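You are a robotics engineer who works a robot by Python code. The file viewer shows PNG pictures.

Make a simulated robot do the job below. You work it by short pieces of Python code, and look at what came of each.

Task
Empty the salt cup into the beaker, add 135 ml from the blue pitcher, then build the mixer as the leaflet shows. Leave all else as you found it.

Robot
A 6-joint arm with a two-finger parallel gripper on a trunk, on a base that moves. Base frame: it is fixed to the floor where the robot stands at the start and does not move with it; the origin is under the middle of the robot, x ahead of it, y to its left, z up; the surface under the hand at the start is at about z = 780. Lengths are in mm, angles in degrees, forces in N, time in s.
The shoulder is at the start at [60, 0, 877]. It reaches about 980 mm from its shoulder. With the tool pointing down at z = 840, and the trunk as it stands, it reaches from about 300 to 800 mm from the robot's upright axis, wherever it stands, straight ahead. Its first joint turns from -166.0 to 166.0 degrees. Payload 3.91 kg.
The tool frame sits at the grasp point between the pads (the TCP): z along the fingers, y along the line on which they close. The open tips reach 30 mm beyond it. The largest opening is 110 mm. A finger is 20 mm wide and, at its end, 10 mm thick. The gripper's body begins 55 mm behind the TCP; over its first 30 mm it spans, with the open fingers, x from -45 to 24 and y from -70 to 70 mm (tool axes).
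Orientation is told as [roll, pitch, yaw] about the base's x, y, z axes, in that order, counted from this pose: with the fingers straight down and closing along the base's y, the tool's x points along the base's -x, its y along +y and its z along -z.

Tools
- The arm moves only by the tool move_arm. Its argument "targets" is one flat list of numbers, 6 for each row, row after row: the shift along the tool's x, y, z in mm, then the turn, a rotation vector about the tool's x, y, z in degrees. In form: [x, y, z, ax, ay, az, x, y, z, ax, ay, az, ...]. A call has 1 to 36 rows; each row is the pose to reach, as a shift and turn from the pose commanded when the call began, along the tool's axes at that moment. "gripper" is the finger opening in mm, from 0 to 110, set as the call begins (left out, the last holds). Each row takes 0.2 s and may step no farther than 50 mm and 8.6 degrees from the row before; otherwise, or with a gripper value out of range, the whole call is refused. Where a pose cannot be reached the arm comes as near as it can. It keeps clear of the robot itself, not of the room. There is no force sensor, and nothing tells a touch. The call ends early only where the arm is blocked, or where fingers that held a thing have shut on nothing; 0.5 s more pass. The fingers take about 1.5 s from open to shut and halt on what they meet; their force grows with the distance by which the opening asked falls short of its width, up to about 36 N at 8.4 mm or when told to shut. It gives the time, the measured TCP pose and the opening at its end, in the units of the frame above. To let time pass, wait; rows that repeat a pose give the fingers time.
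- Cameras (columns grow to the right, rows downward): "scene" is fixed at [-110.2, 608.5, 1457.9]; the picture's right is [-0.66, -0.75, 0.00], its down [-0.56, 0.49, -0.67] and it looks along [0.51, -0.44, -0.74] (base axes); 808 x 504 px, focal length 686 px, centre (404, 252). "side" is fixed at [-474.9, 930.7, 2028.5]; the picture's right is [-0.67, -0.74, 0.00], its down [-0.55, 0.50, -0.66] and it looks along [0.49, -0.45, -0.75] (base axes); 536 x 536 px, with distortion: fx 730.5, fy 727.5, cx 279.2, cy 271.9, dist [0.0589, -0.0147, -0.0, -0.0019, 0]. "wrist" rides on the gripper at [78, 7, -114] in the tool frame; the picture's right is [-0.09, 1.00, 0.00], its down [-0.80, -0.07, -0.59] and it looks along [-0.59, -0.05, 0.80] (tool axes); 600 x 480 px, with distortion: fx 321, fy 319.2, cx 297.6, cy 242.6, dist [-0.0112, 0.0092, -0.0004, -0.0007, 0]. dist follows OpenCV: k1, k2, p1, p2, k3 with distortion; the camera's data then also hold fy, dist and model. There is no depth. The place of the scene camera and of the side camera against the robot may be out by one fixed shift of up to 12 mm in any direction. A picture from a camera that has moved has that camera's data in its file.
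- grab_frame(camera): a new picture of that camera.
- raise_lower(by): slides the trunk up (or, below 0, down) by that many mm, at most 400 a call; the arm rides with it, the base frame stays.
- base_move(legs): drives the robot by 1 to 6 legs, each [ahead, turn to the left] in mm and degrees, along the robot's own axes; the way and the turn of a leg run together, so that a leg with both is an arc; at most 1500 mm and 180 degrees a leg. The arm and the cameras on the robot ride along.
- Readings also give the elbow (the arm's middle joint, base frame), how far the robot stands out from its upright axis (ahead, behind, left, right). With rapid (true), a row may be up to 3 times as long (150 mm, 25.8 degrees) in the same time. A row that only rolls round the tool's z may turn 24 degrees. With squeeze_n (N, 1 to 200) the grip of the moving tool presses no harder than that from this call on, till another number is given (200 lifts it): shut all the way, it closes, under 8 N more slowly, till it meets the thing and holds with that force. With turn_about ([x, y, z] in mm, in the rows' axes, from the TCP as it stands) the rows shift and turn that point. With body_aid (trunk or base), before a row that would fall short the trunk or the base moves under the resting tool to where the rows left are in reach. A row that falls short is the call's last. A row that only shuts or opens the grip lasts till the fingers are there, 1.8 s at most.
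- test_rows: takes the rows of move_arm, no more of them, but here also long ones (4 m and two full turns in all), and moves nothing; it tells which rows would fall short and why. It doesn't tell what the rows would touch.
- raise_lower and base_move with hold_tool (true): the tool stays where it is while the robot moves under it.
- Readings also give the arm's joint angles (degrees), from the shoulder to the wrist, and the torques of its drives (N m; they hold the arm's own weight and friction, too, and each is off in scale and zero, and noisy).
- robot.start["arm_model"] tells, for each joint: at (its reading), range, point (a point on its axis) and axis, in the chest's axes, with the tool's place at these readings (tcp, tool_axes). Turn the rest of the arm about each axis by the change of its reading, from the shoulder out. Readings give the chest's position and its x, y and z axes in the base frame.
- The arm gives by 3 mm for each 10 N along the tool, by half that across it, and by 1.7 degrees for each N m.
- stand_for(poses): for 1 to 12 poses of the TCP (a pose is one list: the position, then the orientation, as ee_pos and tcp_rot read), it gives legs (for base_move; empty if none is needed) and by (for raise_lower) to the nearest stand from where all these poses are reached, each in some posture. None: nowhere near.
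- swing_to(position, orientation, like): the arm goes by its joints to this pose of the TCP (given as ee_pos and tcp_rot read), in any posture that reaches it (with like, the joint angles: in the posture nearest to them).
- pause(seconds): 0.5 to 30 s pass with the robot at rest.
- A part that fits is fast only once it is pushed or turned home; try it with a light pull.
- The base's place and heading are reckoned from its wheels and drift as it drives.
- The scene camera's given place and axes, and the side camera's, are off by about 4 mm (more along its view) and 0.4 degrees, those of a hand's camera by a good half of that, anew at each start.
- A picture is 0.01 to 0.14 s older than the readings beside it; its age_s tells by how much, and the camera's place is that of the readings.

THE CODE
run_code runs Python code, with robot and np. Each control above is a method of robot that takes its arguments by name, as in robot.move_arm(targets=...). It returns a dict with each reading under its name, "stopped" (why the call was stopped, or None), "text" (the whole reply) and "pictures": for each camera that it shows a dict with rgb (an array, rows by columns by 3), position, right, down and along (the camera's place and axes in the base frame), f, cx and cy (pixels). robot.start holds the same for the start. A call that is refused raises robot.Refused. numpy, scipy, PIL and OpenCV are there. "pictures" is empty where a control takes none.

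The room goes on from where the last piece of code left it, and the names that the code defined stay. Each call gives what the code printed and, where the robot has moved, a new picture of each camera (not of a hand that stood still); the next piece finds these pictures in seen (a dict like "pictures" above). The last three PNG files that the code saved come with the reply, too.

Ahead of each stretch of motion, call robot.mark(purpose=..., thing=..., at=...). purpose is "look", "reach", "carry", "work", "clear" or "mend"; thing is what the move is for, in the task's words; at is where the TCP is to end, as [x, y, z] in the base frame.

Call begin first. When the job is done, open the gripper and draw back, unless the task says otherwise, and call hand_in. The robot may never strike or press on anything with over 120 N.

Request:
begin()

```text
The code runs in /workdir/runs/start0.
time_s: 0.0
ee_pos: [394.0, 184.2, 1031.7]
tcp_rot: [0.0, 0.0, 0.0]
width: 110.0
joint angles: [-28.8, -3.6, 0.0, 106.0, 0.0, 77.6, 28.8]
joint torques: [0.02, -8.19, 0.09, -8.94, 0.0, 0.02, 0.01]
elbow: [72.8, 4.8, 1279.2]
trunk travel left (down, up): [-302.0, 308.0]
robot x, y, heading: [1.4, -2.9, 0.1]
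stands out: [448.0, 260.0, 263.0, 263.0]
chest position: [1.0, -0.1, 877.4]
chest axes: [[1.0, 0.0, 0.0], [0.0, 1.0, 0.0], [0.0, 0.0, 1.0]]
at 0 s; pictures: scene, wrist, side
```

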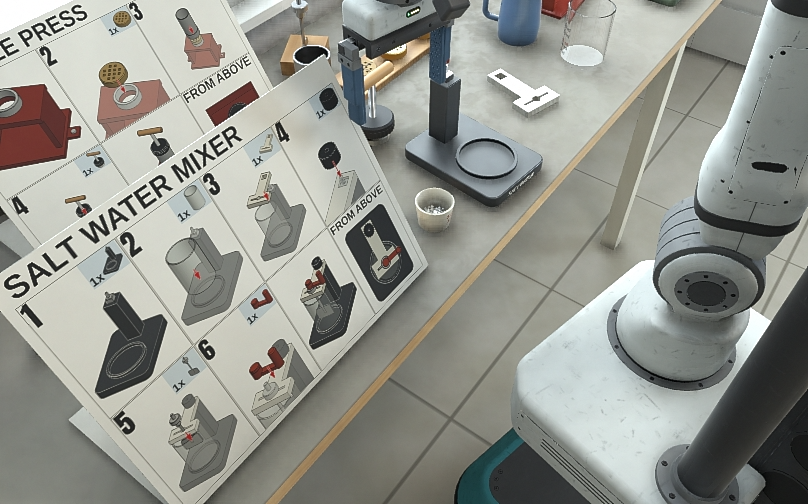

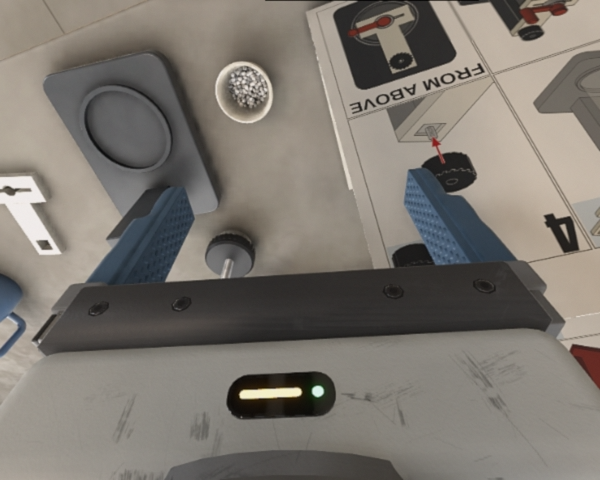

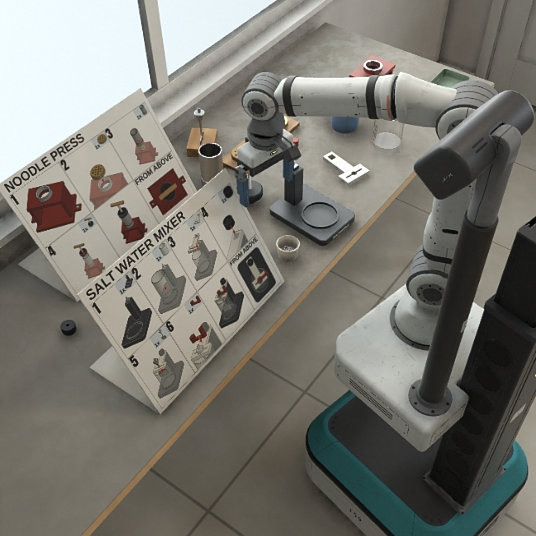

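```python
import cv2, json
from PIL import Image
print(robot.start.keys())
for k,v in robot.start.items():
    if k not in('pictures',): print(k, v)
P=robot.start['pictures']
for c in P:
    print(c,{k:v for k,v in P[c].items() if k!='rgb'})
def crop(pic,box,s,name):
    im=Image.fromarray(pic['rgb'] if isinstance(pic,dict) else pic).crop(box)
    im=im.resize((int(im.width*s),int(im.height*s)),Image.BICUBIC); im.save(name)
crop(P['scene'],(0,50,440,504),3,'a.png')
crop(P['scene'],(260,0,720,260),3.4,'b.png')
crop(P['side'],(160,30,480,290),4,'c.png')
```

```text
dict_keys(['stopped', 'text', 'time_s', 'ee_pos', 'tcp_rot', 'width', 'joint angles', 'joint torques', 'elbow', 'trunk travel left (down, up)', 'robot x, y, heading', 'stands out', 'chest position', 'chest axes', 'pictures', 'arm_model'])
stopped None
text time_s: 0.0
ee_pos: [394.0, 184.2, 1031.7]
tcp_rot: [0.0, 0.0, 0.0]
width: 110.0
joint angles: [-28.8, -3.6, 0.0, 106.0, 0.0, 77.6, 28.8]
joint torques: [0.02, -8.19, 0.09, -8.94, 0.0, 0.02, 0.01]
elbow: [72.8, 4.8, 1279.2]
trunk travel left (down, up): [-302.0, 308.0]
robot x, y, heading: [1.4, -2.9, 0.1]
stands out: [448.0, 260.0, 263.0, 263.0]
chest position: [1.0, -0.1, 877.4]
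chest axes: [[1.0, 0.0, 0.0], [0.0, 1.0, 0.0], [0.0, 0.0, 1.0]]
time_s 0.0
ee_pos [394.0, 184.2, 1031.7]
tcp_rot [0.0, 0.0, 0.0]
width 110.0
joint angles [-28.8, -3.6, 0.0, 106.0, 0.0, 77.6, 28.8]
joint torques [0.02, -8.19, 0.09, -8.94, 0.0, 0.02, 0.01]
elbow [72.8, 4.8, 1279.2]
trunk travel left (down, up) [-302.0, 308.0]
robot x, y, heading [1.4, -2.9, 0.1]
stands out [448.0, 260.0, 263.0, 263.0]
chest position [1.0, -0.1, 877.4]
chest axes [[1.0, 0.0, 0.0], [0.0, 1.0, 0.0], [0.0, 0.0, 1.0]]
arm_model {'at': [-28.77, -3.64, 0.0, 106.0, 0.0, 77.64, 28.78], 'range': [[-164.0, 164.0], [-84.0, 118.0], [0.0, 0.0], [2.0, 147.0], [-164.0, 164.0], [-115.0, 115.0], [-172.0, 172.0]], 'point': [[60.0, 0.0, -159.8], [60.0, 0.0, 0.2], [53.3, -3.7, 119.9], [70.8, 5.9, 401.7], [179.2, 65.5, 413.3], [394.6, 183.8, 359.5], [394.6, 183.8, 289.5]], 'axis': [[0.0, 0.0, -1.0], [-0.4814, 0.8765, 0.0], [0.0, 0.0, 0.0], [-0.4814, 0.8765, 0.0], [0.8562, 0.4702, -0.2141], [-0.4814, 0.8765, 0.0], [0.0, 0.0, -1.0]], 'slides': [False, False, False, False, False, False, False], 'tcp': [394.6, 183.7, 154.5], 'tool_axes': [[-1.0, 0.0001, 0.0], [0.0001, 1.0, 0.0], [0.0, 0.0, -1.0]]}
scene {'position': array([-110.2,  608.5, 1457.9]), 'right': array([-0.6582, -0.7529,  0.    ]), 'down': array([-0.5577,  0.4875, -0.6718]), 'along': array([ 0.5058, -0.4422, -0.7407]), 'f': 685.7, 'cx': 404.0, 'cy': 252.0, 'age_s': 0.033}
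wrist {'position': array([ 317.6,  190.2, 1144.8]), 'right': array([8.780e-02, 9.961e-01, 8.000e-04]), 'down': array([ 0.8009, -0.071 ,  0.5945]), 'along': array([ 0.5923, -0.0516, -0.8041]), 'f': 321.0, 'cx': 297.6, 'cy': 242.6, 'fy': 319.2, 'dist': array([-0.0112,  0.0092, -0.0004, -0.0007,  0.    ]), 'model': 'radial', 'age_s': 0.021}
side {'position': array([-474.9,  930.7, 2028.5]), 'right': array([-0.672 , -0.7406,  0.    ]), 'down': array([-0.5545,  0.5031, -0.6629]), 'along': array([ 0.4909, -0.4454, -0.7487]), 'f': 730.5, 'cx': 279.2, 'cy': 271.9, 'fy': 727.5, 'dist': array([ 0.0589, -0.0147, -0.    , -0.0019,  0.    ]), 'model': 'radial', 'age_s': 0.04}
at 0 s; pictures: a.png, b.png, c.png
```

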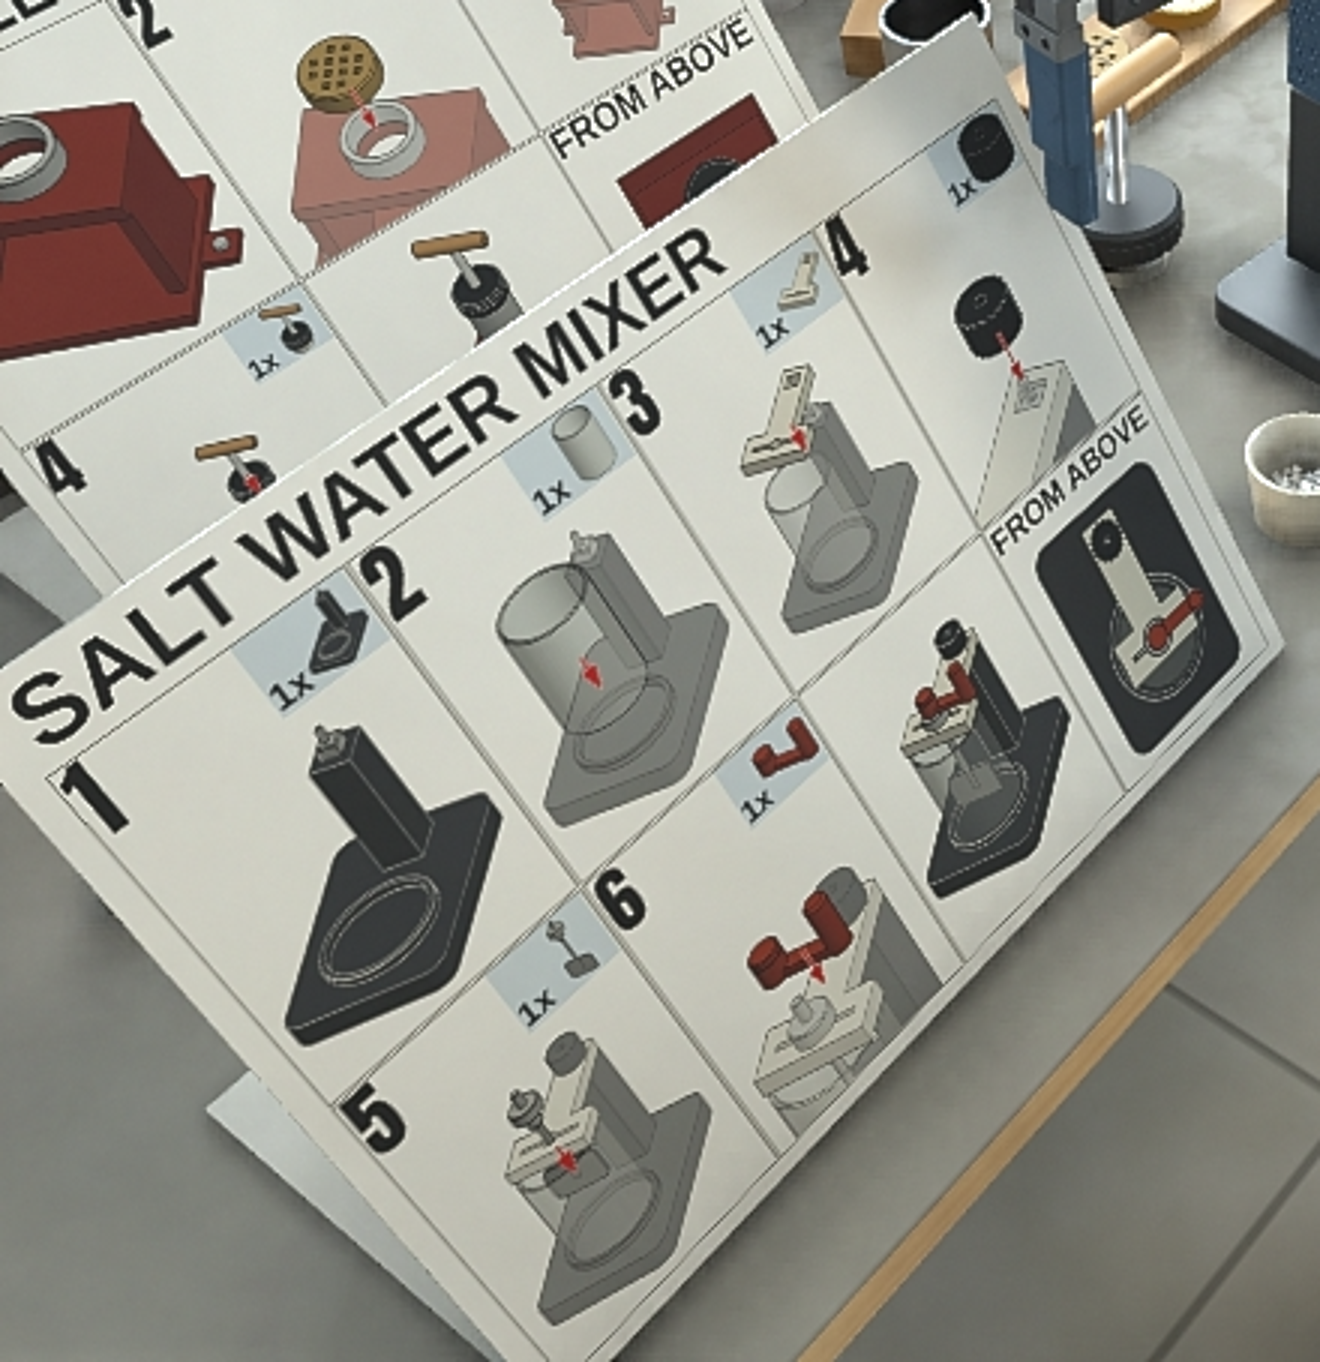

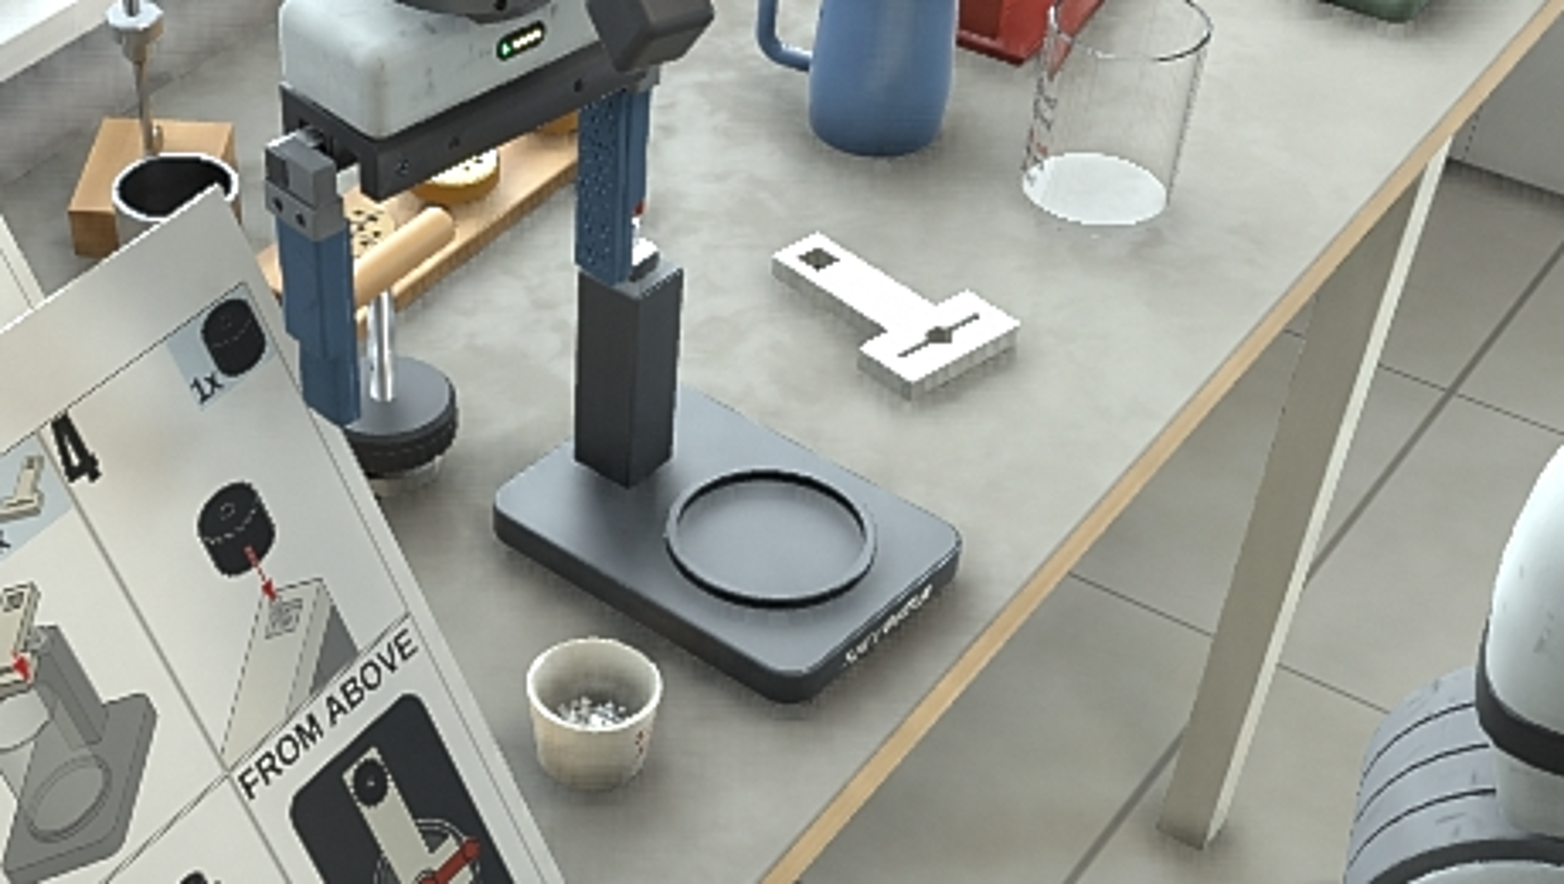

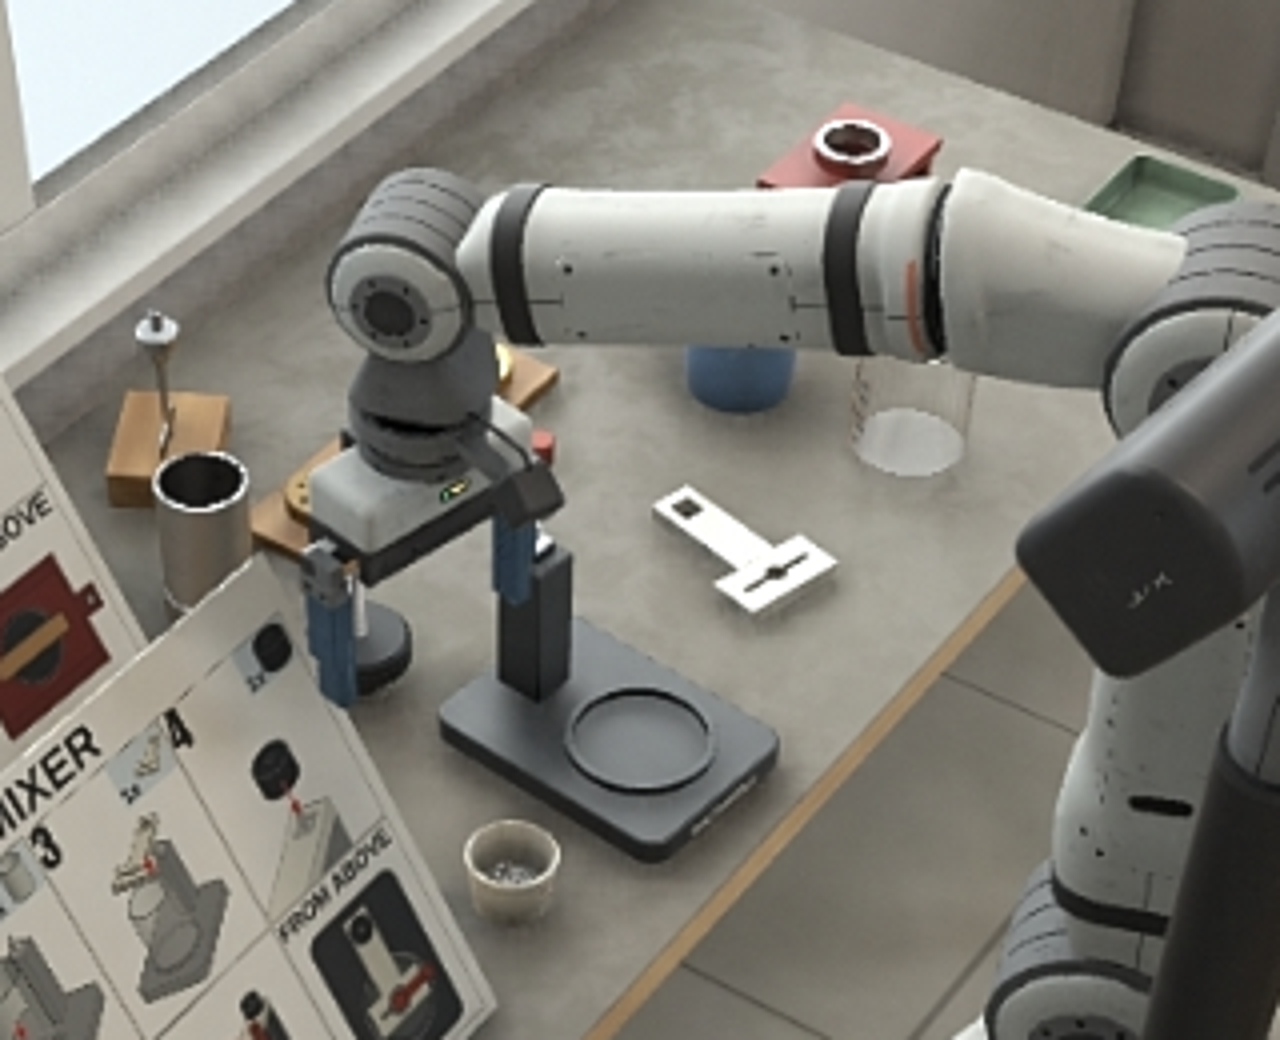

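```python
from scipy.spatial.transform import Rotation as Rot
def Kd(p):
    K=np.array([[p['f'],0,p['cx']],[0,p.get('fy',p['f']),p['cy']],[0,0,1.]])
    d=np.array(p.get('dist',np.zeros(5)),float)
    return K,d
def Rc(p):
    R=np.array([p['right'],p['down'],p['along']],float)
    u,s,vt=np.linalg.svd(R); return u@vt
def ray(p,u,v):
    K,d=Kd(p); x=cv2.undistortPoints(np.array([[[u,v]]],float),K,d)[0,0]
    r=Rc(p).T@np.array([x[0],x[1],1]); return np.array(p['position'],float), r/np.linalg.norm(r)
def hit(p,u,v,z=780):
    o,r=ray(p,u,v); return o+r*(z-o[2])/r[2]
def proj(p,X):
    X=np.atleast_2d(np.array(X,float)); K,d=Kd(p)
    c=(X-np.array(p['position']))@Rc(p).T
    uv,_=cv2.projectPoints(c,np.zeros(3),np.zeros(3),K,d); return uv[:,0,:].squeeze()
def tri(obs):
    A=np.zeros((3,3));b=np.zeros(3)
    for p,u,v in obs:
        o,r=ray(p,u,v);M=np.eye(3)-np.outer(r,r);A+=M;b+=M@o
    X=np.linalg.solve(A,b)
    return X,[np.round(proj(p,X)-[u,v],1) for p,u,v in obs]
np.set_printoptions(precision=1,suppress=True)
S0,W0,D0=P['scene'],P['wrist'],P['side']
def avg(cam,n=8):
    fr=[robot.grab_frame(camera=cam)['pictures'][cam] for i in range(n)]
    p=dict(fr[-1]); p['rgb']=np.clip(np.mean([f['rgb'].astype(float) for f in fr],0)+.5,0,255).astype(np.uint8); return p
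S0=avg('scene');D0=avg('side');W0=avg('wrist')
print('cup',hit(S0,434,222),hit(D0,288,251),hit(W0,244,92,820))
print('beaker',hit(S0,582,55),hit(D0,387,141))
print('pitcher',hit(S0,518,33),hit(D0,345,124))
print('knob',hit(D0,68,331))
print('paddle',hit(D0,202,146),hit(S0,306,65))
print('ring',hit(S0,487,158,800),hit(D0,320,215,800),hit(W0,125,129,800))
print('arm',hit(S0,536,98,790),hit(D0,354,173,790),hit(W0,9,191,790))
print('leaflet',hit(S0,428,266),hit(D0,284,283),hit(D0,161,413),hit(D0,90,367))
src=np.float32([[-8,277],[325,56],[428,266],[168,527]])
dst=np.float32([[0,0],[1600,0],[1600,1100],[0,1100]])
H=cv2.getPerspectiveTransform(src,dst)
Image.fromarray(cv2.warpPerspective(S0['rgb'],H,(1600,1100),flags=cv2.INTER_CUBIC)).save('a.png')
crop(W0,(0,0,600,330),2.6,'b.png')
crop(D0,(0,200,240,440),4,'c.png')
```

```text
cup [367.6 135.4 780. ] [378.5 128.6 780. ] [377.2 135.  820. ]
beaker [ 502.7 -354.   780. ] [ 499.4 -347.6  780. ]
pitcher [ 630.  -323.1  780. ] [ 628.5 -317.3  780. ]
knob [519.7 631.7 780. ]
paddle [819.   36.6 780. ] [804.1  40.  780. ]
ring [399.6  -0.2 800. ] [400.8   3.2 800. ] [405.6  -0.7 800. ]
arm [ 460.9 -180.3  790. ] [ 460.4 -177.7  790. ] [ 468.8 -178.7  790. ]
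leaflet [313.3 196.4 780. ] [311.6 202.5 780. ] [225.7 604.5 780. ] [410.1 647.4 780. ]
at 0 s; pictures: a.png, b.png, c.png
```

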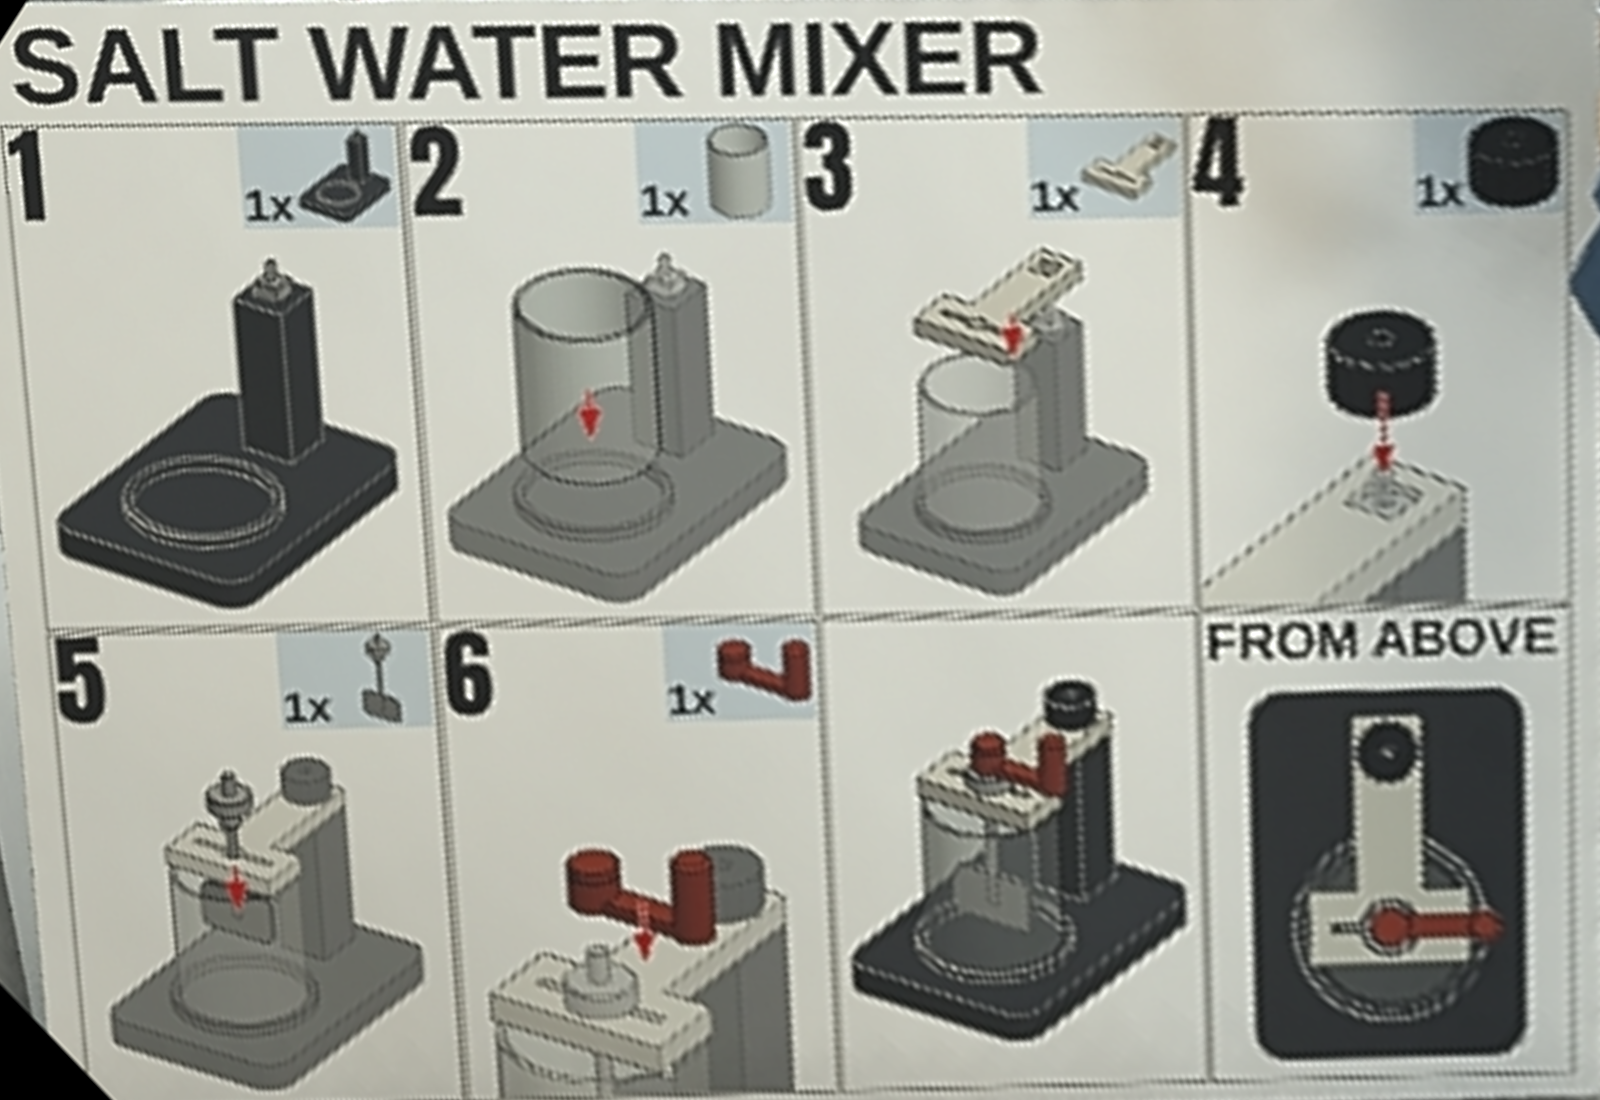

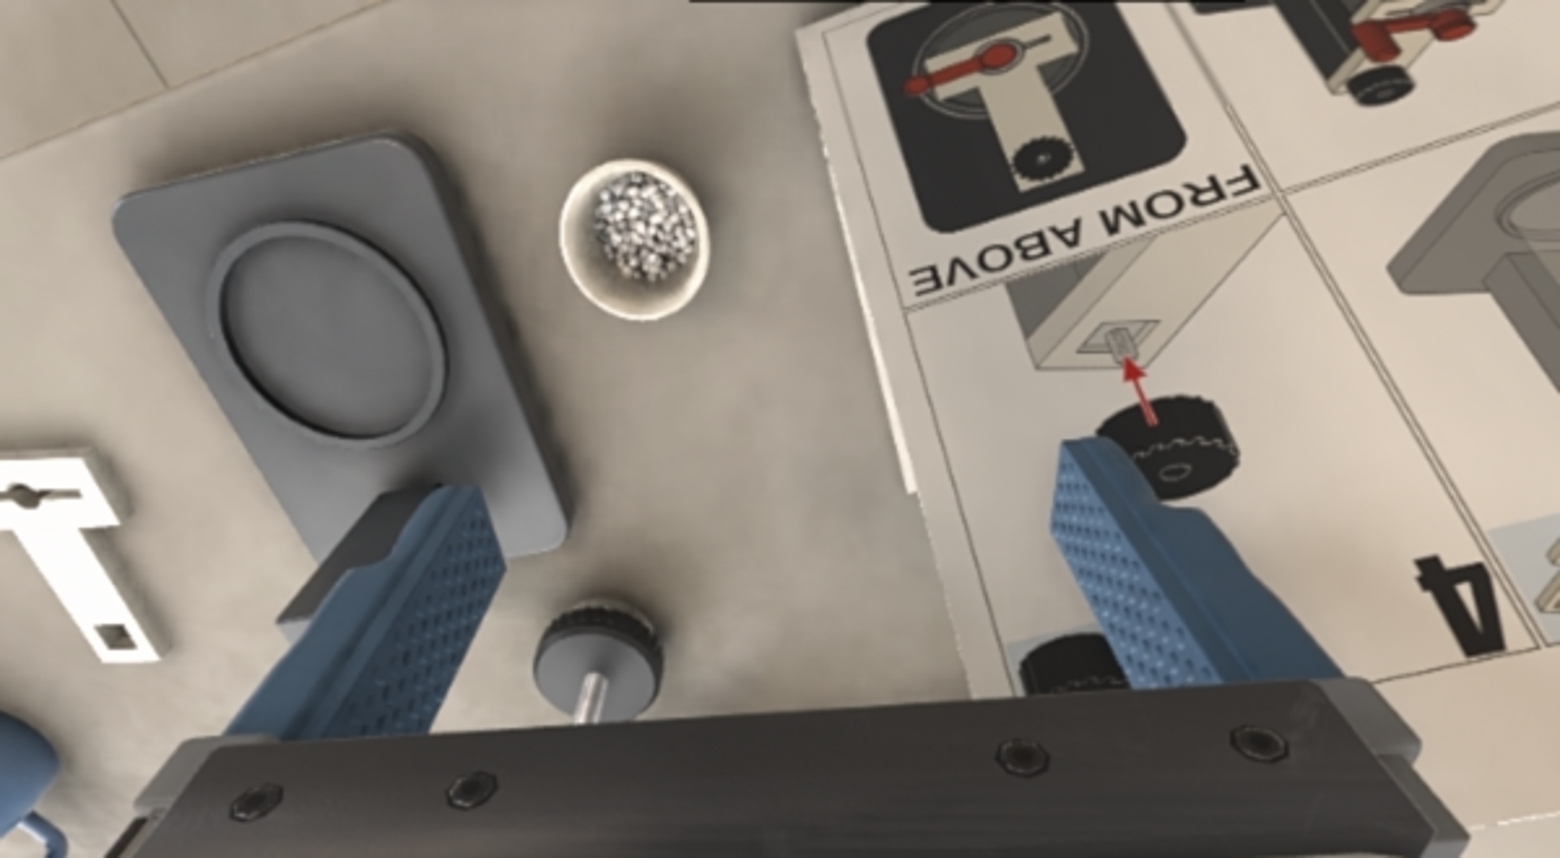

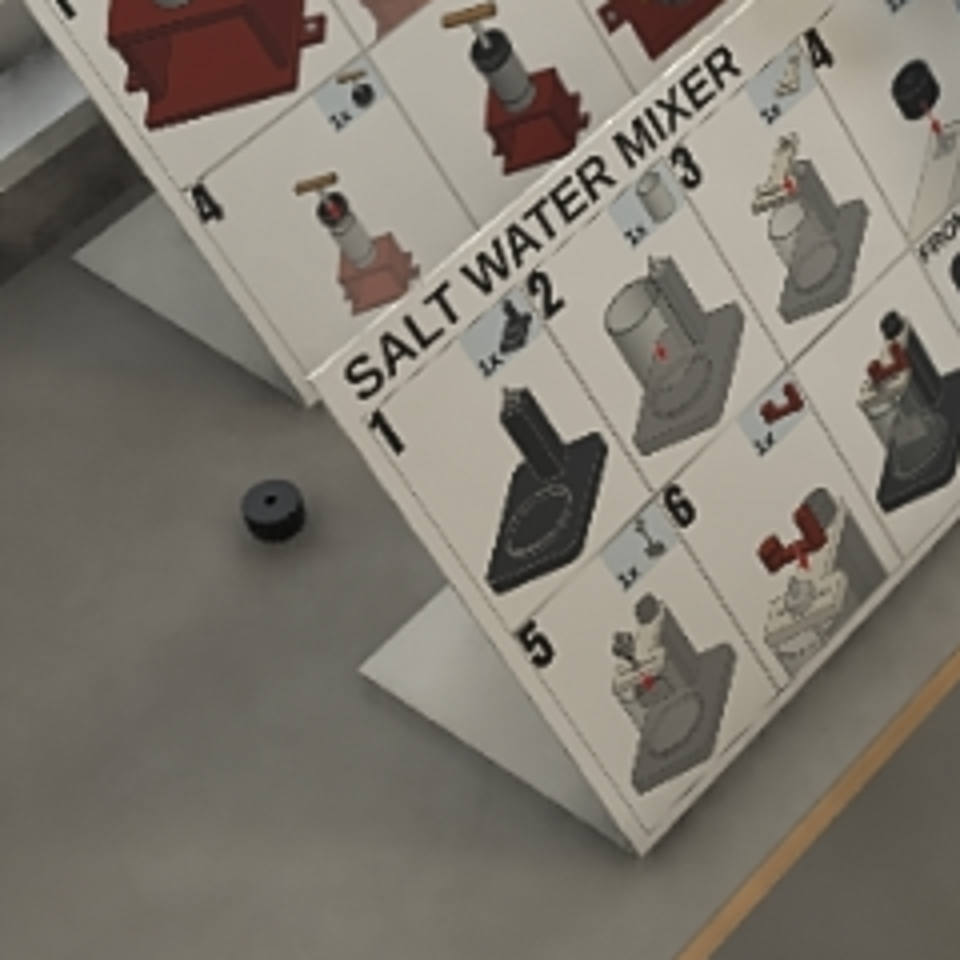

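```python
def grid(pic,box,s,name,step=10,pts=None,lines=None,gain=1.0):
    rgb=pic['rgb'] if isinstance(pic,dict) else pic
    x0,y0,x1,y1=box
    M=np.array([[s,0,-x0*s],[0,s,-y0*s]],float)
    im=cv2.warpAffine(rgb,M,(int((x1-x0)*s),int((y1-y0)*s)),flags=cv2.INTER_CUBIC)
    if gain!=1: im=(255*(im/255.)**(1/gain)).astype(np.uint8)
    im=np.ascontiguousarray(im)
    if step:
        for x in range((x0//step+1)*step,x1,step):
            X=int((x-x0)*s); cv2.line(im,(X,0),(X,8),(255,255,0),1); cv2.putText(im,str(x),(X-12,20),0,0.4,(255,255,0),1)
            for y in range((y0//step+1)*step,y1,step):
                cv2.circle(im,(X,int((y-y0)*s)),1,(255,255,0),-1)
        for y in range((y0//step+1)*step,y1,step):
            Y=int((y-y0)*s); cv2.line(im,(0,Y),(8,Y),(255,255,0),1); cv2.putText(im,str(y),(10,Y+4),0,0.4,(255,255,0),1)
    if pts is not None:
        for u,v in np.atleast_2d(pts): cv2.circle(im,(int(round((u-x0)*s)),int(round((v-y0)*s))),2,(255,0,255),-1)
    if lines is not None:
        for L in lines:
            q=((np.atleast_2d(proj(pic,L))-[x0,y0])*s*16).round().astype(np.int32)
            cv2.polylines(im,[q],False,(0,255,0),1,cv2.LINE_AA,4)
    if name: Image.fromarray(im).save(name)
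    return im
def circ(c,r,n=48):
    t=np.linspace(0,2*np.pi,n+1); return np.array(c,float)+np.c_[r*np.cos(t),r*np.sin(t),0*t]
grid(S0,(470,0,630,80),9,'a.png')
a=grid(S0,(400,175,470,245),9,None); b=grid(D0,(268,226,308,266),15.75,None); c=grid(W0,(205,55,285,135),7.875,None)
Image.fromarray(np.hstack([a,b,c])).save('b.png')
grid(D0,(0,70,300,430),4,'c.png',step=20)
print(tri([(S0,325,55.5),(D0,223.5,168.5)]))
```

```text
(array([ 475.3,  221.5, 1025.4]), [array([-2.9,  1. ]), array([ 1.6, -0.6])])
at 0 s; pictures: a.png, b.png, c.png
```

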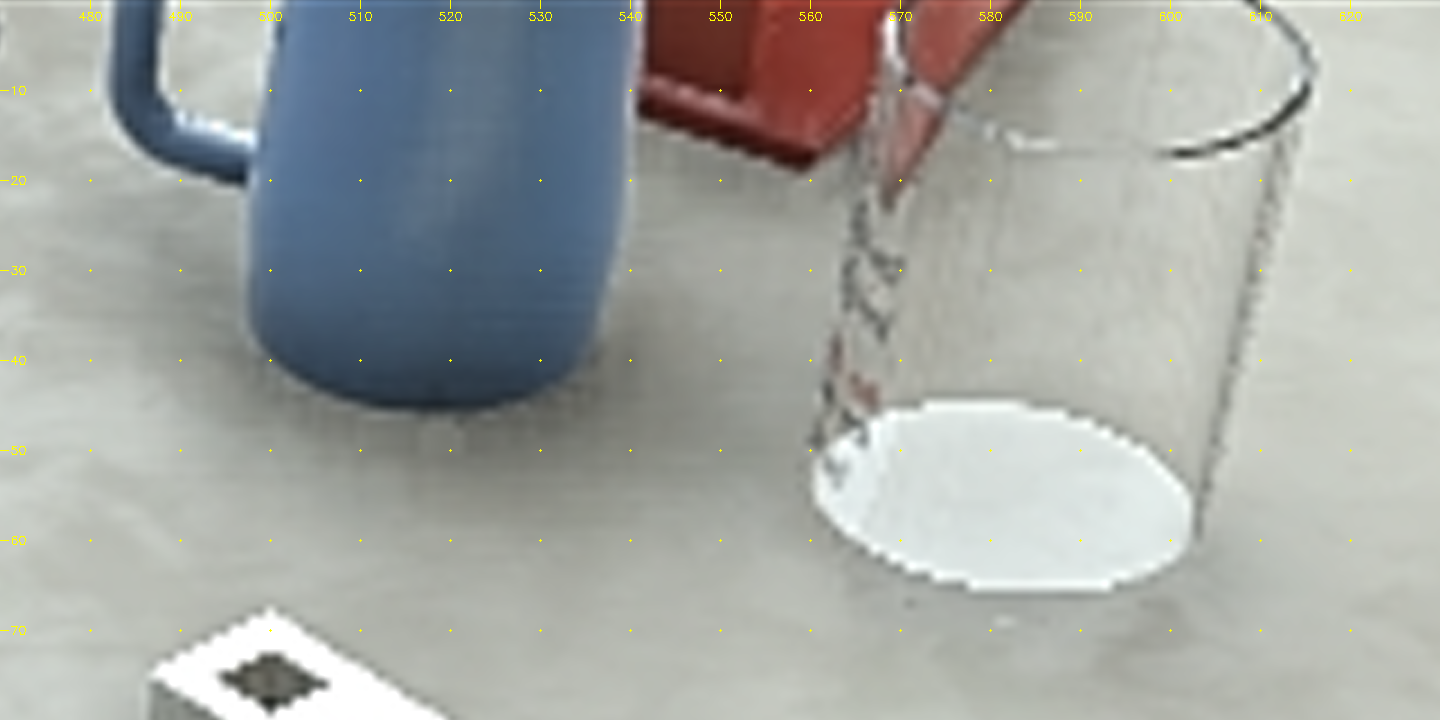

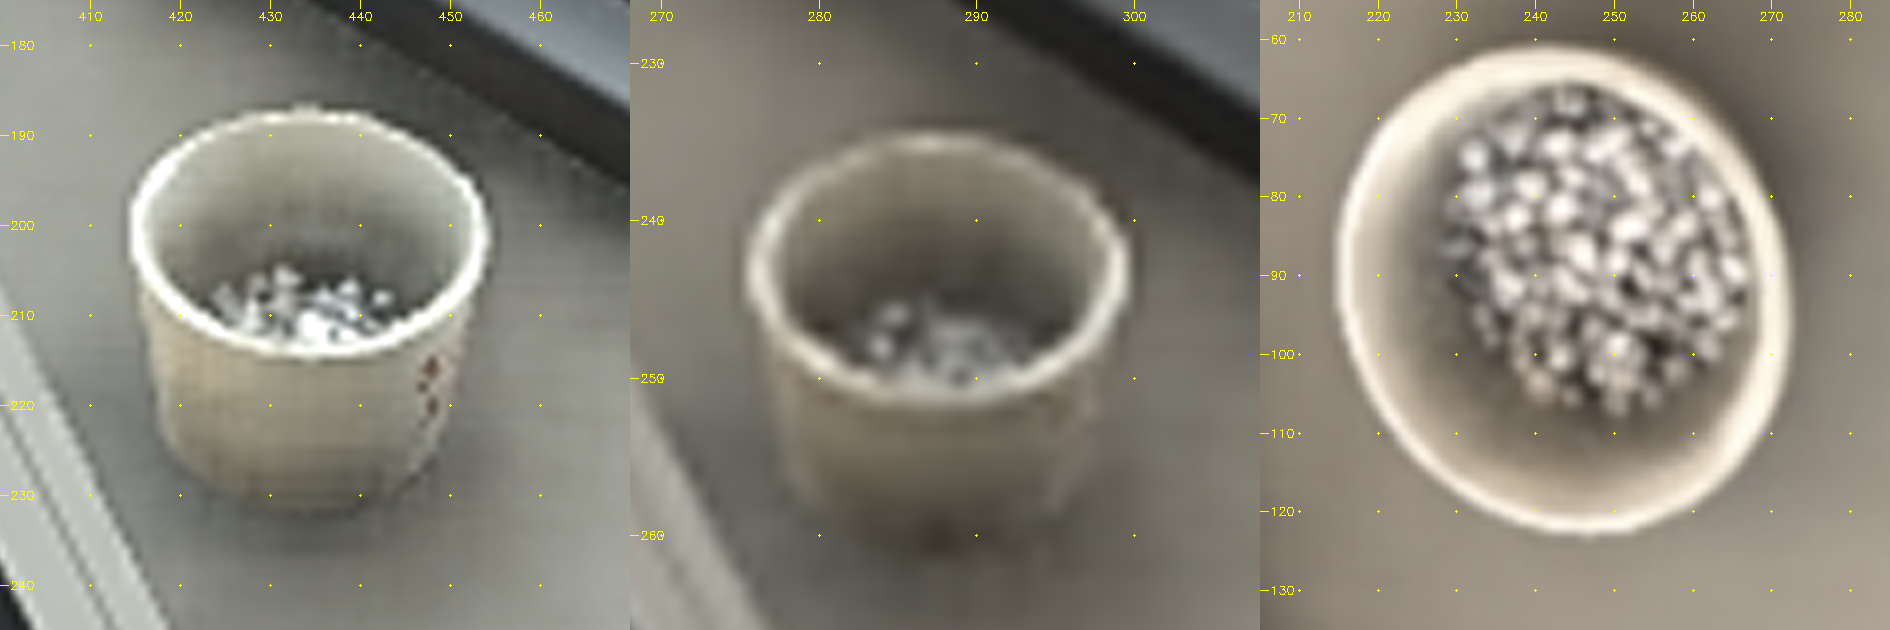

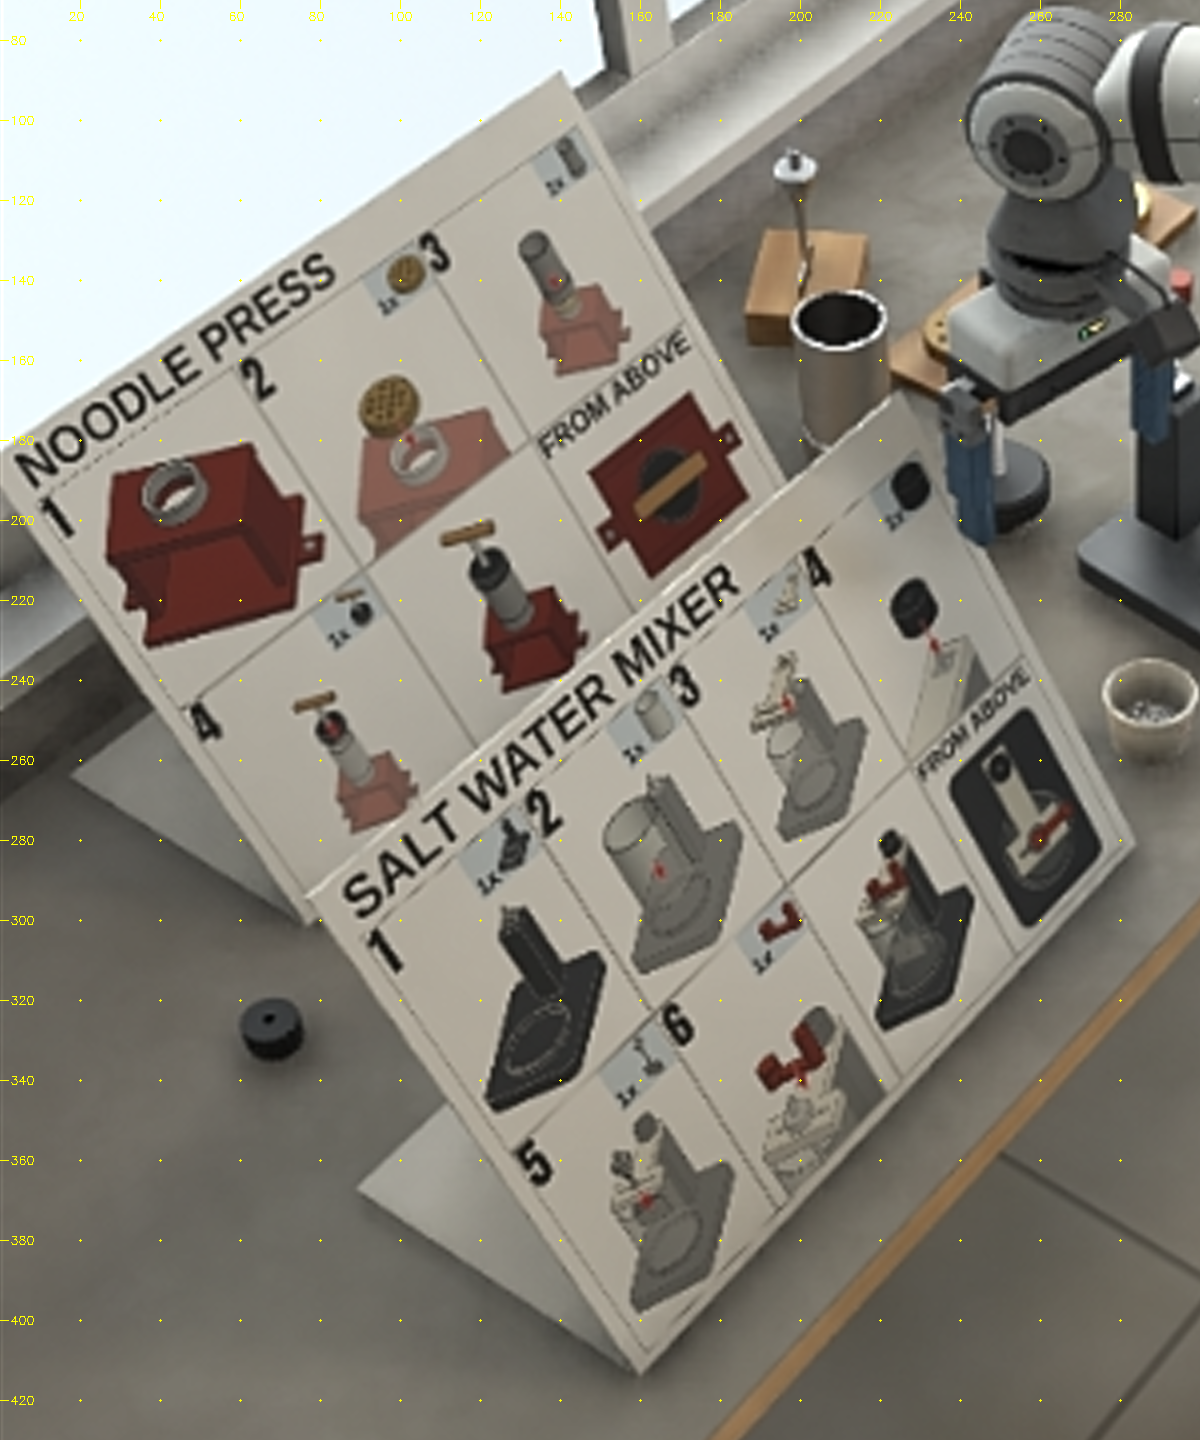

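```python
from scipy.optimize import least_squares
def fitc(p,uv,z):
    X=np.array([hit(p,u,v,z) for u,v in uv])[:,:2]
    r=least_squares(lambda q:np.linalg.norm(X-q[:2],axis=1)-q[2],[*X.mean(0),20]);return r.x,np.abs(r.fun).max().round(2)
cupS=[(414.3,200),(434,187),(454.3,201),(435,214.8),(420,210.3),(449,210.8),(420,190.8),(448,191)]
cupW=[(214.6,88),(242,60.6),(272.5,95),(246,123),(222,69),(263,70),(224,113),(266,114)]
for z in (815,820,825,830): print(z,fitc(S0,cupS,z),fitc(W0,cupW,z))
print('cup bottom',fitc(S0,[(418,221),(423,228.5),(434,232),(444,229),(449,222)],780))
bb=[(560.3,53),(565,46.8),(578,44.2),(595,48),(602.7,57),(598,63.5),(587,66),(570,62.7)]
for z in (780,783,786): print('bk',fitc(S0,bb,z))
rim=[(570,5),(574,11.5),(583,15.8),(600,17.2),(610,14.5),(615,10),(616,6.5),(609,0)]
for z in (880,885,890,895,900): print(z,fitc(S0,rim,z))
# leaflets
for z in (1010,1025,1040): print(z,hit(D0,76,294,z),hit(D0,224,168,z),hit(D0,140,87.5,z))
print(hit(D0,77,301),hit(D0,18,264),hit(D0,89,367),hit(D0,160,413),hit(D0,284,281))
print('knob',hit(D0,67,324.7,798))
print('edge',hit(S0,280,500),hit(S0,720,0),hit(D0,90,536))
print('post',hit(S0,445,142.5,800),hit(S0,429,133.5,800),hit(S0,457.5,133.5,800))
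for z in(900,910,920): print(hit(S0,446.5,87,z))
print(robot.test_rows.__doc__, robot.swing_to.__doc__)
```

```text
815 (array([372.6, 131.7,  27.3]), np.float64(0.18)) (array([379.4, 133.7,  27.5]), np.float64(0.38))
820 (array([368.9, 135.4,  27.1]), np.float64(0.18)) (array([378.5, 134.6,  27.1]), np.float64(0.38))
825 (array([365.1, 139.1,  26.9]), np.float64(0.18)) (array([377.5, 135.4,  26.7]), np.float64(0.37))
830 (array([361.4, 142.8,  26.7]), np.float64(0.17)) (array([376.6, 136.3,  26.3]), np.float64(0.36))
cup bottom (array([370. , 134.1,  21.5]), np.float64(0.33))
bk (array([ 503.5, -353.9,   36.8]), np.float64(1.18))
bk (array([ 500.8, -349.6,   36.6]), np.float64(1.18))
bk (array([ 498.1, -345.4,   36.4]), np.float64(1.17))
880 (array([ 497.2, -344.5,   38.2]), np.float64(1.32))
885 (array([ 492. , -336.3,   37.9]), np.float64(1.31))
890 (array([ 486.7, -328. ,   37.6]), np.float64(1.3))
895 (array([ 481.5, -319.8,   37.2]), np.float64(1.29))
900 (array([ 476.2, -311.6,   36.9]), np.float64(1.28))
1010 [ 399.5  632.  1010. ] [ 491.3  212.5 1010. ] [ 851.6  174.3 1010. ]
1025 [ 386.6  636.4 1025. ] [ 477.1  223.1 1025. ] [ 832.   185.4 1025. ]
1040 [ 373.7  640.8 1040. ] [ 462.8  233.6 1040. ] [ 812.5  196.6 1040. ]
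[578.1 573.7 780. ] [762.5 613.4 780. ] [411.4 648.9 780. ] [227.1 606.  780. ] [316.  198.4 780. ]
knob [521.2 628.7 798. ]
edge [181.4 519.1 780. ] [ 449.1 -720.8  780. ] [112. 835. 780.]
post [466.7  21.6 800. ] [498.8  25.1 800. ] [470.   -7.9 800. ]
[467.1  24.5 900. ]
[456.7  35.  910. ]
[446.4  45.4 920. ]
None None
at 0 s; pictures: none, as the robot has not moved
```

```python
from scipy.spatial.transform import Slerp
from scipy.ndimage import gaussian_filter1d
AM=robot.start['arm_model']
q0=np.array(AM['at']);AX=np.array(AM['axis']);PT=np.array(AM['point']);RNG=np.array(AM['range'])
R0=np.diag([-1.,1,-1])
def rpy2R(r): return Rot.from_euler('xyz',r,degrees=True).as_matrix()@R0
def R2rpy(R): return Rot.from_matrix(R@R0.T).as_euler('xyz',degrees=True)
def rot(ax,deg): ax=np.array(ax,float); return Rot.from_rotvec(ax/np.linalg.norm(ax)*np.radians(deg)).as_matrix()
Z=np.array([0,0,1.])
def dirv(a): return np.array([np.cos(np.radians(a)),np.sin(np.radians(a)),0])
def ori(yaw,tilt=0): # tilt>0: fingers point toward yaw direction (camera below)
    return rot(Z,yaw)@rot([0,1,0],-tilt)@R0
ST={'r':robot.start}
def fk(q,chest=None):
    chest=np.array(ST['r']['chest position']) if chest is None else chest
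    R=np.eye(3);t=np.zeros(3);pts=[]
    for i in range(7):
        pts.append(R@PT[i]+t+chest)
        if i==2: continue
        Ri=rot(AX[i],q[i]-q0[i]); t=R@(PT[i]-Ri@PT[i])+t; R=R@Ri
    return R@np.array(AM['tcp'])+t+chest, R@np.array(AM['tool_axes']).T, np.array(pts)
idx=[0,1,3,4,5,6]
def ik(p,R,qi=None,chest=None):
    qi=np.array(ST['r']['joint angles'] if qi is None else qi,float)
    def f(x):
        q=np.zeros(7);q[idx]=x;pp,RR,_=fk(q,chest)
        return np.r_[pp-p,200*Rot.from_matrix(RR@R.T).as_rotvec()]
    r=least_squares(f,qi[idx],method='lm');q=np.zeros(7);q[idx]=r.x
    return q,np.linalg.norm(r.fun)
CMD={'p':np.array(robot.start['ee_pos']),'R':rpy2R(robot.start['tcp_rot'])}
def path(wps,v=200.,w=35.,sm=12,start=None,minrows=2):
    """wps: (p,R[,speed factor]); corners rounded over ~sm mm, eased ends"""
    p,R=(CMD['p'],CMD['R']) if start is None else start
    Ps=[p];Qs=[Rot.from_matrix(R).as_quat()];dt=0.01
    for wp in wps:
        p2,R2=np.array(wp[0],float),wp[1];k=wp[2] if len(wp)>2 else 1
        rv=Rot.from_matrix(R2@R.T).as_rotvec()
        T=max(np.linalg.norm(p2-p)/v,np.degrees(np.linalg.norm(rv))/w)/k;n=max(1,int(np.ceil(T/dt)))
        for i in range(1,n+1):
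            Ps.append(p+(p2-p)*i/n);q=Rot.from_matrix(Rot.from_rotvec(rv*i/n).as_matrix()@R).as_quat()
            Qs.append(q if q@Qs[-1]>0 else -q)
        p,R=p2,R2
    A=np.c_[np.array(Ps),np.array(Qs)];pad=int(2*sm)
    A=np.r_[[A[0]]*pad,A,[A[-1]]*pad] if pad else A
    if sm: A=gaussian_filter1d(A,sm,axis=0,mode='nearest',truncate=2)
    n=max(minrows,int(np.ceil((len(A)-1)/20)))
    out=[]
    for s in np.linspace(0,len(A)-1,n+1)[1:]:
        i=min(int(s),len(A)-2);a=A[i]+(A[i+1]-A[i])*(s-i)
        out.append((a[:3],Rot.from_quat(a[3:]).as_matrix()))
    return out
def rows(poses):
    p,R=CMD['p'],CMD['R'];o=[]
    for pp,RR in poses: o+=list(R.T@(pp-p))+list(np.degrees(Rot.from_matrix(R.T@RR).as_rotvec()))
    return [float(x) for x in o]
def check(poses,q=None,every=3,chest=None):
    for i,(p,R) in enumerate(poses):
        q,e=ik(p,R,q,chest);bad=((q<RNG[:,0]-1e-6)|(q>RNG[:,1]+1e-6)).any() or e>1
        if bad or i%every==0 or i==len(poses)-1: print(i,p,q,'wrist',fk(q,chest)[2][5],'BAD' if bad else '')
    return q
LOG=[]
def show(r):
    ST['r']=r;LOG.append(r)
    e=np.array(r['ee_pos'])-CMD['p'];er=np.degrees(Rot.from_matrix(rpy2R(r['tcp_rot'])@CMD['R'].T).as_rotvec())
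    print('t',r['time_s'],'pos',r['ee_pos'],'rot',r['tcp_rot'],'w',r['width'],'err',e,er,'stop',r['stopped'])
    print('   q',r['joint angles'],'tq',r['joint torques'],'chest',r['chest position'])
def go(poses,**kw):
    for i in range(0,len(poses),36):
        ch=poses[i:i+36]
        r=robot.move_arm(targets=rows(ch),**kw)
        CMD['p'],CMD['R']=np.array(ch[-1][0],float),ch[-1][1];show(r)
        if r['stopped']:
            print(r['text']);CMD['p']=np.array(r['ee_pos']);CMD['R']=rpy2R(r['tcp_rot']);break
    return r
def grip(wd,**kw): return go([(CMD['p'],CMD['R'])],gripper=wd,**kw)
cup=np.array([377.5,134.6,780.])
Rg=ori(60,36)
pa=path([(cup+[0,0,24]-Rg[:,2]*110,Rg),(cup+[0,0,24],Rg)])
q=check(pa)
for d in (80,100,120):
    print('d',d)
    pb=path([(cup+[0,0,150],Rg),([505,-370,920],ori(d,36)),([505,-360,920],ori(d,-30)),([505,-350,920],ori(d,-90))],start=pa[-1])
    check(pb,q,every=8)
```

```text
0 [ 393.4  183.  1030.1] [-28.8  -4.1   0.  106.8   0.   76.9  28.2] wrist [ 392.1  182.3 1235.1] 
3 [381.4 156.9 995.8] [-24.9 -11.2   0.  119.3   2.4  62.4   8.9] wrist [ 353.9  135.9 1197.9] 
6 [367.4 126.8 956.3] [-16.5 -17.3   0.  132.3  13.2  48.  -22.8] wrist [ 318.1   76.  1148.6] 
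9 [353.5  96.7 916.7] [ -3.1 -19.2   0.  142.9  36.   42.2 -70.2] wrist [ 293.6   12.5 1093.8] 
11 [349.7  86.7 884.4] [   4.   -15.4    0.   147.9   50.8   42.2 -100.3] wrist [ 289.2  -16.  1051.2] BAD
12 [358.4 101.6 856.5] [   0.6  -10.1    0.   149.4   58.9   36.8 -108.1] wrist [ 298.1   -2.7 1022.3] BAD
13 [369.2 120.2 826.8] [  -3.7   -3.8    0.   150.    69.9   31.4 -117.3] wrist [308.9  15.9 992.7] BAD
14 [376.2 132.3 807.6] [  -6.3    0.6    0.   150.    78.7   28.9 -125. ] wrist [315.9  28.  973.5] BAD
15 [377.5 134.6 804. ] [  -6.8    1.4    0.   150.    80.5   28.5 -126.5] wrist [317.2  30.3 969.8] BAD
d 80
0 [377.5 134.6 809.2] [  -6.8    0.5    0.   149.7   78.4   28.7 -124.1] wrist [317.2  30.3 975. ] BAD
1 [377.5 134.6 835.8] [  -6.8   -3.9    0.   148.    68.1   30.5 -112.3] wrist [ 317.2   30.3 1001.7] BAD
8 [422.1 -41.9 926.5] [  25.9   -1.5    0.   127.4   41.1   63.3 -115. ] wrist [ 374.9 -152.8 1092.4] 
16 [ 499.1 -346.7  920.5] [  48.2   35.5    0.    75.    27.7   92.7 -131.7] wrist [ 476.4 -464.2 1086.9] 
24 [ 505.  -362.2  920. ] [  34.2   23.4    0.    89.9  -16.1   61.2 -107.1] wrist [ 514.4 -308.5 1117.6] 
32 [ 505.  -353.2  920. ] [ 18.8  26.6   0.  107.6 -81.7  70.5 -48.7] wrist [ 538.5 -162.6  987.7] 
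36 [ 505. -350.  920.] [ 17.2  32.9   0.  110.1 -95.7  85.7 -36.8] wrist [ 540.5 -148.1  920. ] 
d 100
0 [377.5 134.6 809.2] [  -6.8    0.5    0.   149.7   78.4   28.7 -124.1] wrist [317.2  30.3 975. ] BAD
1 [377.5 134.6 835.8] [  -6.8   -3.9    0.   148.    68.1   30.5 -112.3] wrist [ 317.2   30.3 1001.7] BAD
8 [422.1 -41.9 926.5] [  25.7    0.5    0.   125.2   39.    67.  -119.5] wrist [ 388.8 -157.7 1092.4] 
16 [ 499.1 -346.7  920.5] [  45.6   40.     0.    67.1   20.7  102.2 -144.7] wrist [ 516.  -465.2 1086.9] 
24 [ 505.  -362.2  920. ] [  35.4   21.3    0.    93.2  -13.2   55.1 -128.8] wrist [ 495.4 -308.5 1117.6] 
32 [ 505.  -353.2  920. ] [  21.6   19.6    0.   119.3 -101.    55.   -43.1] wrist [ 471.3 -162.7  987.7] 
36 [ 505. -350.  920.] [  19.9   26.5    0.   122.7 -116.3   75.2  -27.3] wrist [ 469.3 -148.1  920. ] 
d 120
0 [377.5 134.6 809.2] [  -6.8    0.5    0.   149.7   78.4   28.7 -124.1] wrist [317.2  30.3 975. ] BAD
1 [377.5 134.6 835.8] [  -6.8   -3.9    0.   148.    68.1   30.5 -112.3] wrist [ 317.2   30.3 1001.7] BAD
8 [422.1 -41.9 926.5] [  25.2    2.4    0.   123.    36.8   70.4 -123.8] wrist [ 403.1 -160.9 1092.4] 
16 [ 499.1 -346.7  920.5] [  42.6   43.3    0.    61.2   12.3  109.1 -159.3] wrist [ 553.8 -453.2 1086.9] 
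24 [ 505.  -362.2  920. ] [  37.1   19.9    0.    95.3   -7.7   50.8 -153. ] wrist [ 477.6 -315.  1117.6] 
32 [ 505.  -353.2  920. ] [  28.1   14.4    0.   127.6 -130.6   41.1  -29.7] wrist [ 408.2 -185.7  987.7] 
36 [ 505. -350.  920.] [  26.8   21.9    0.   131.7 -143.9   68.2  -15.2] wrist [ 402.4 -172.5  920. ]
at 0 s; pictures: none, as the robot has not moved
```

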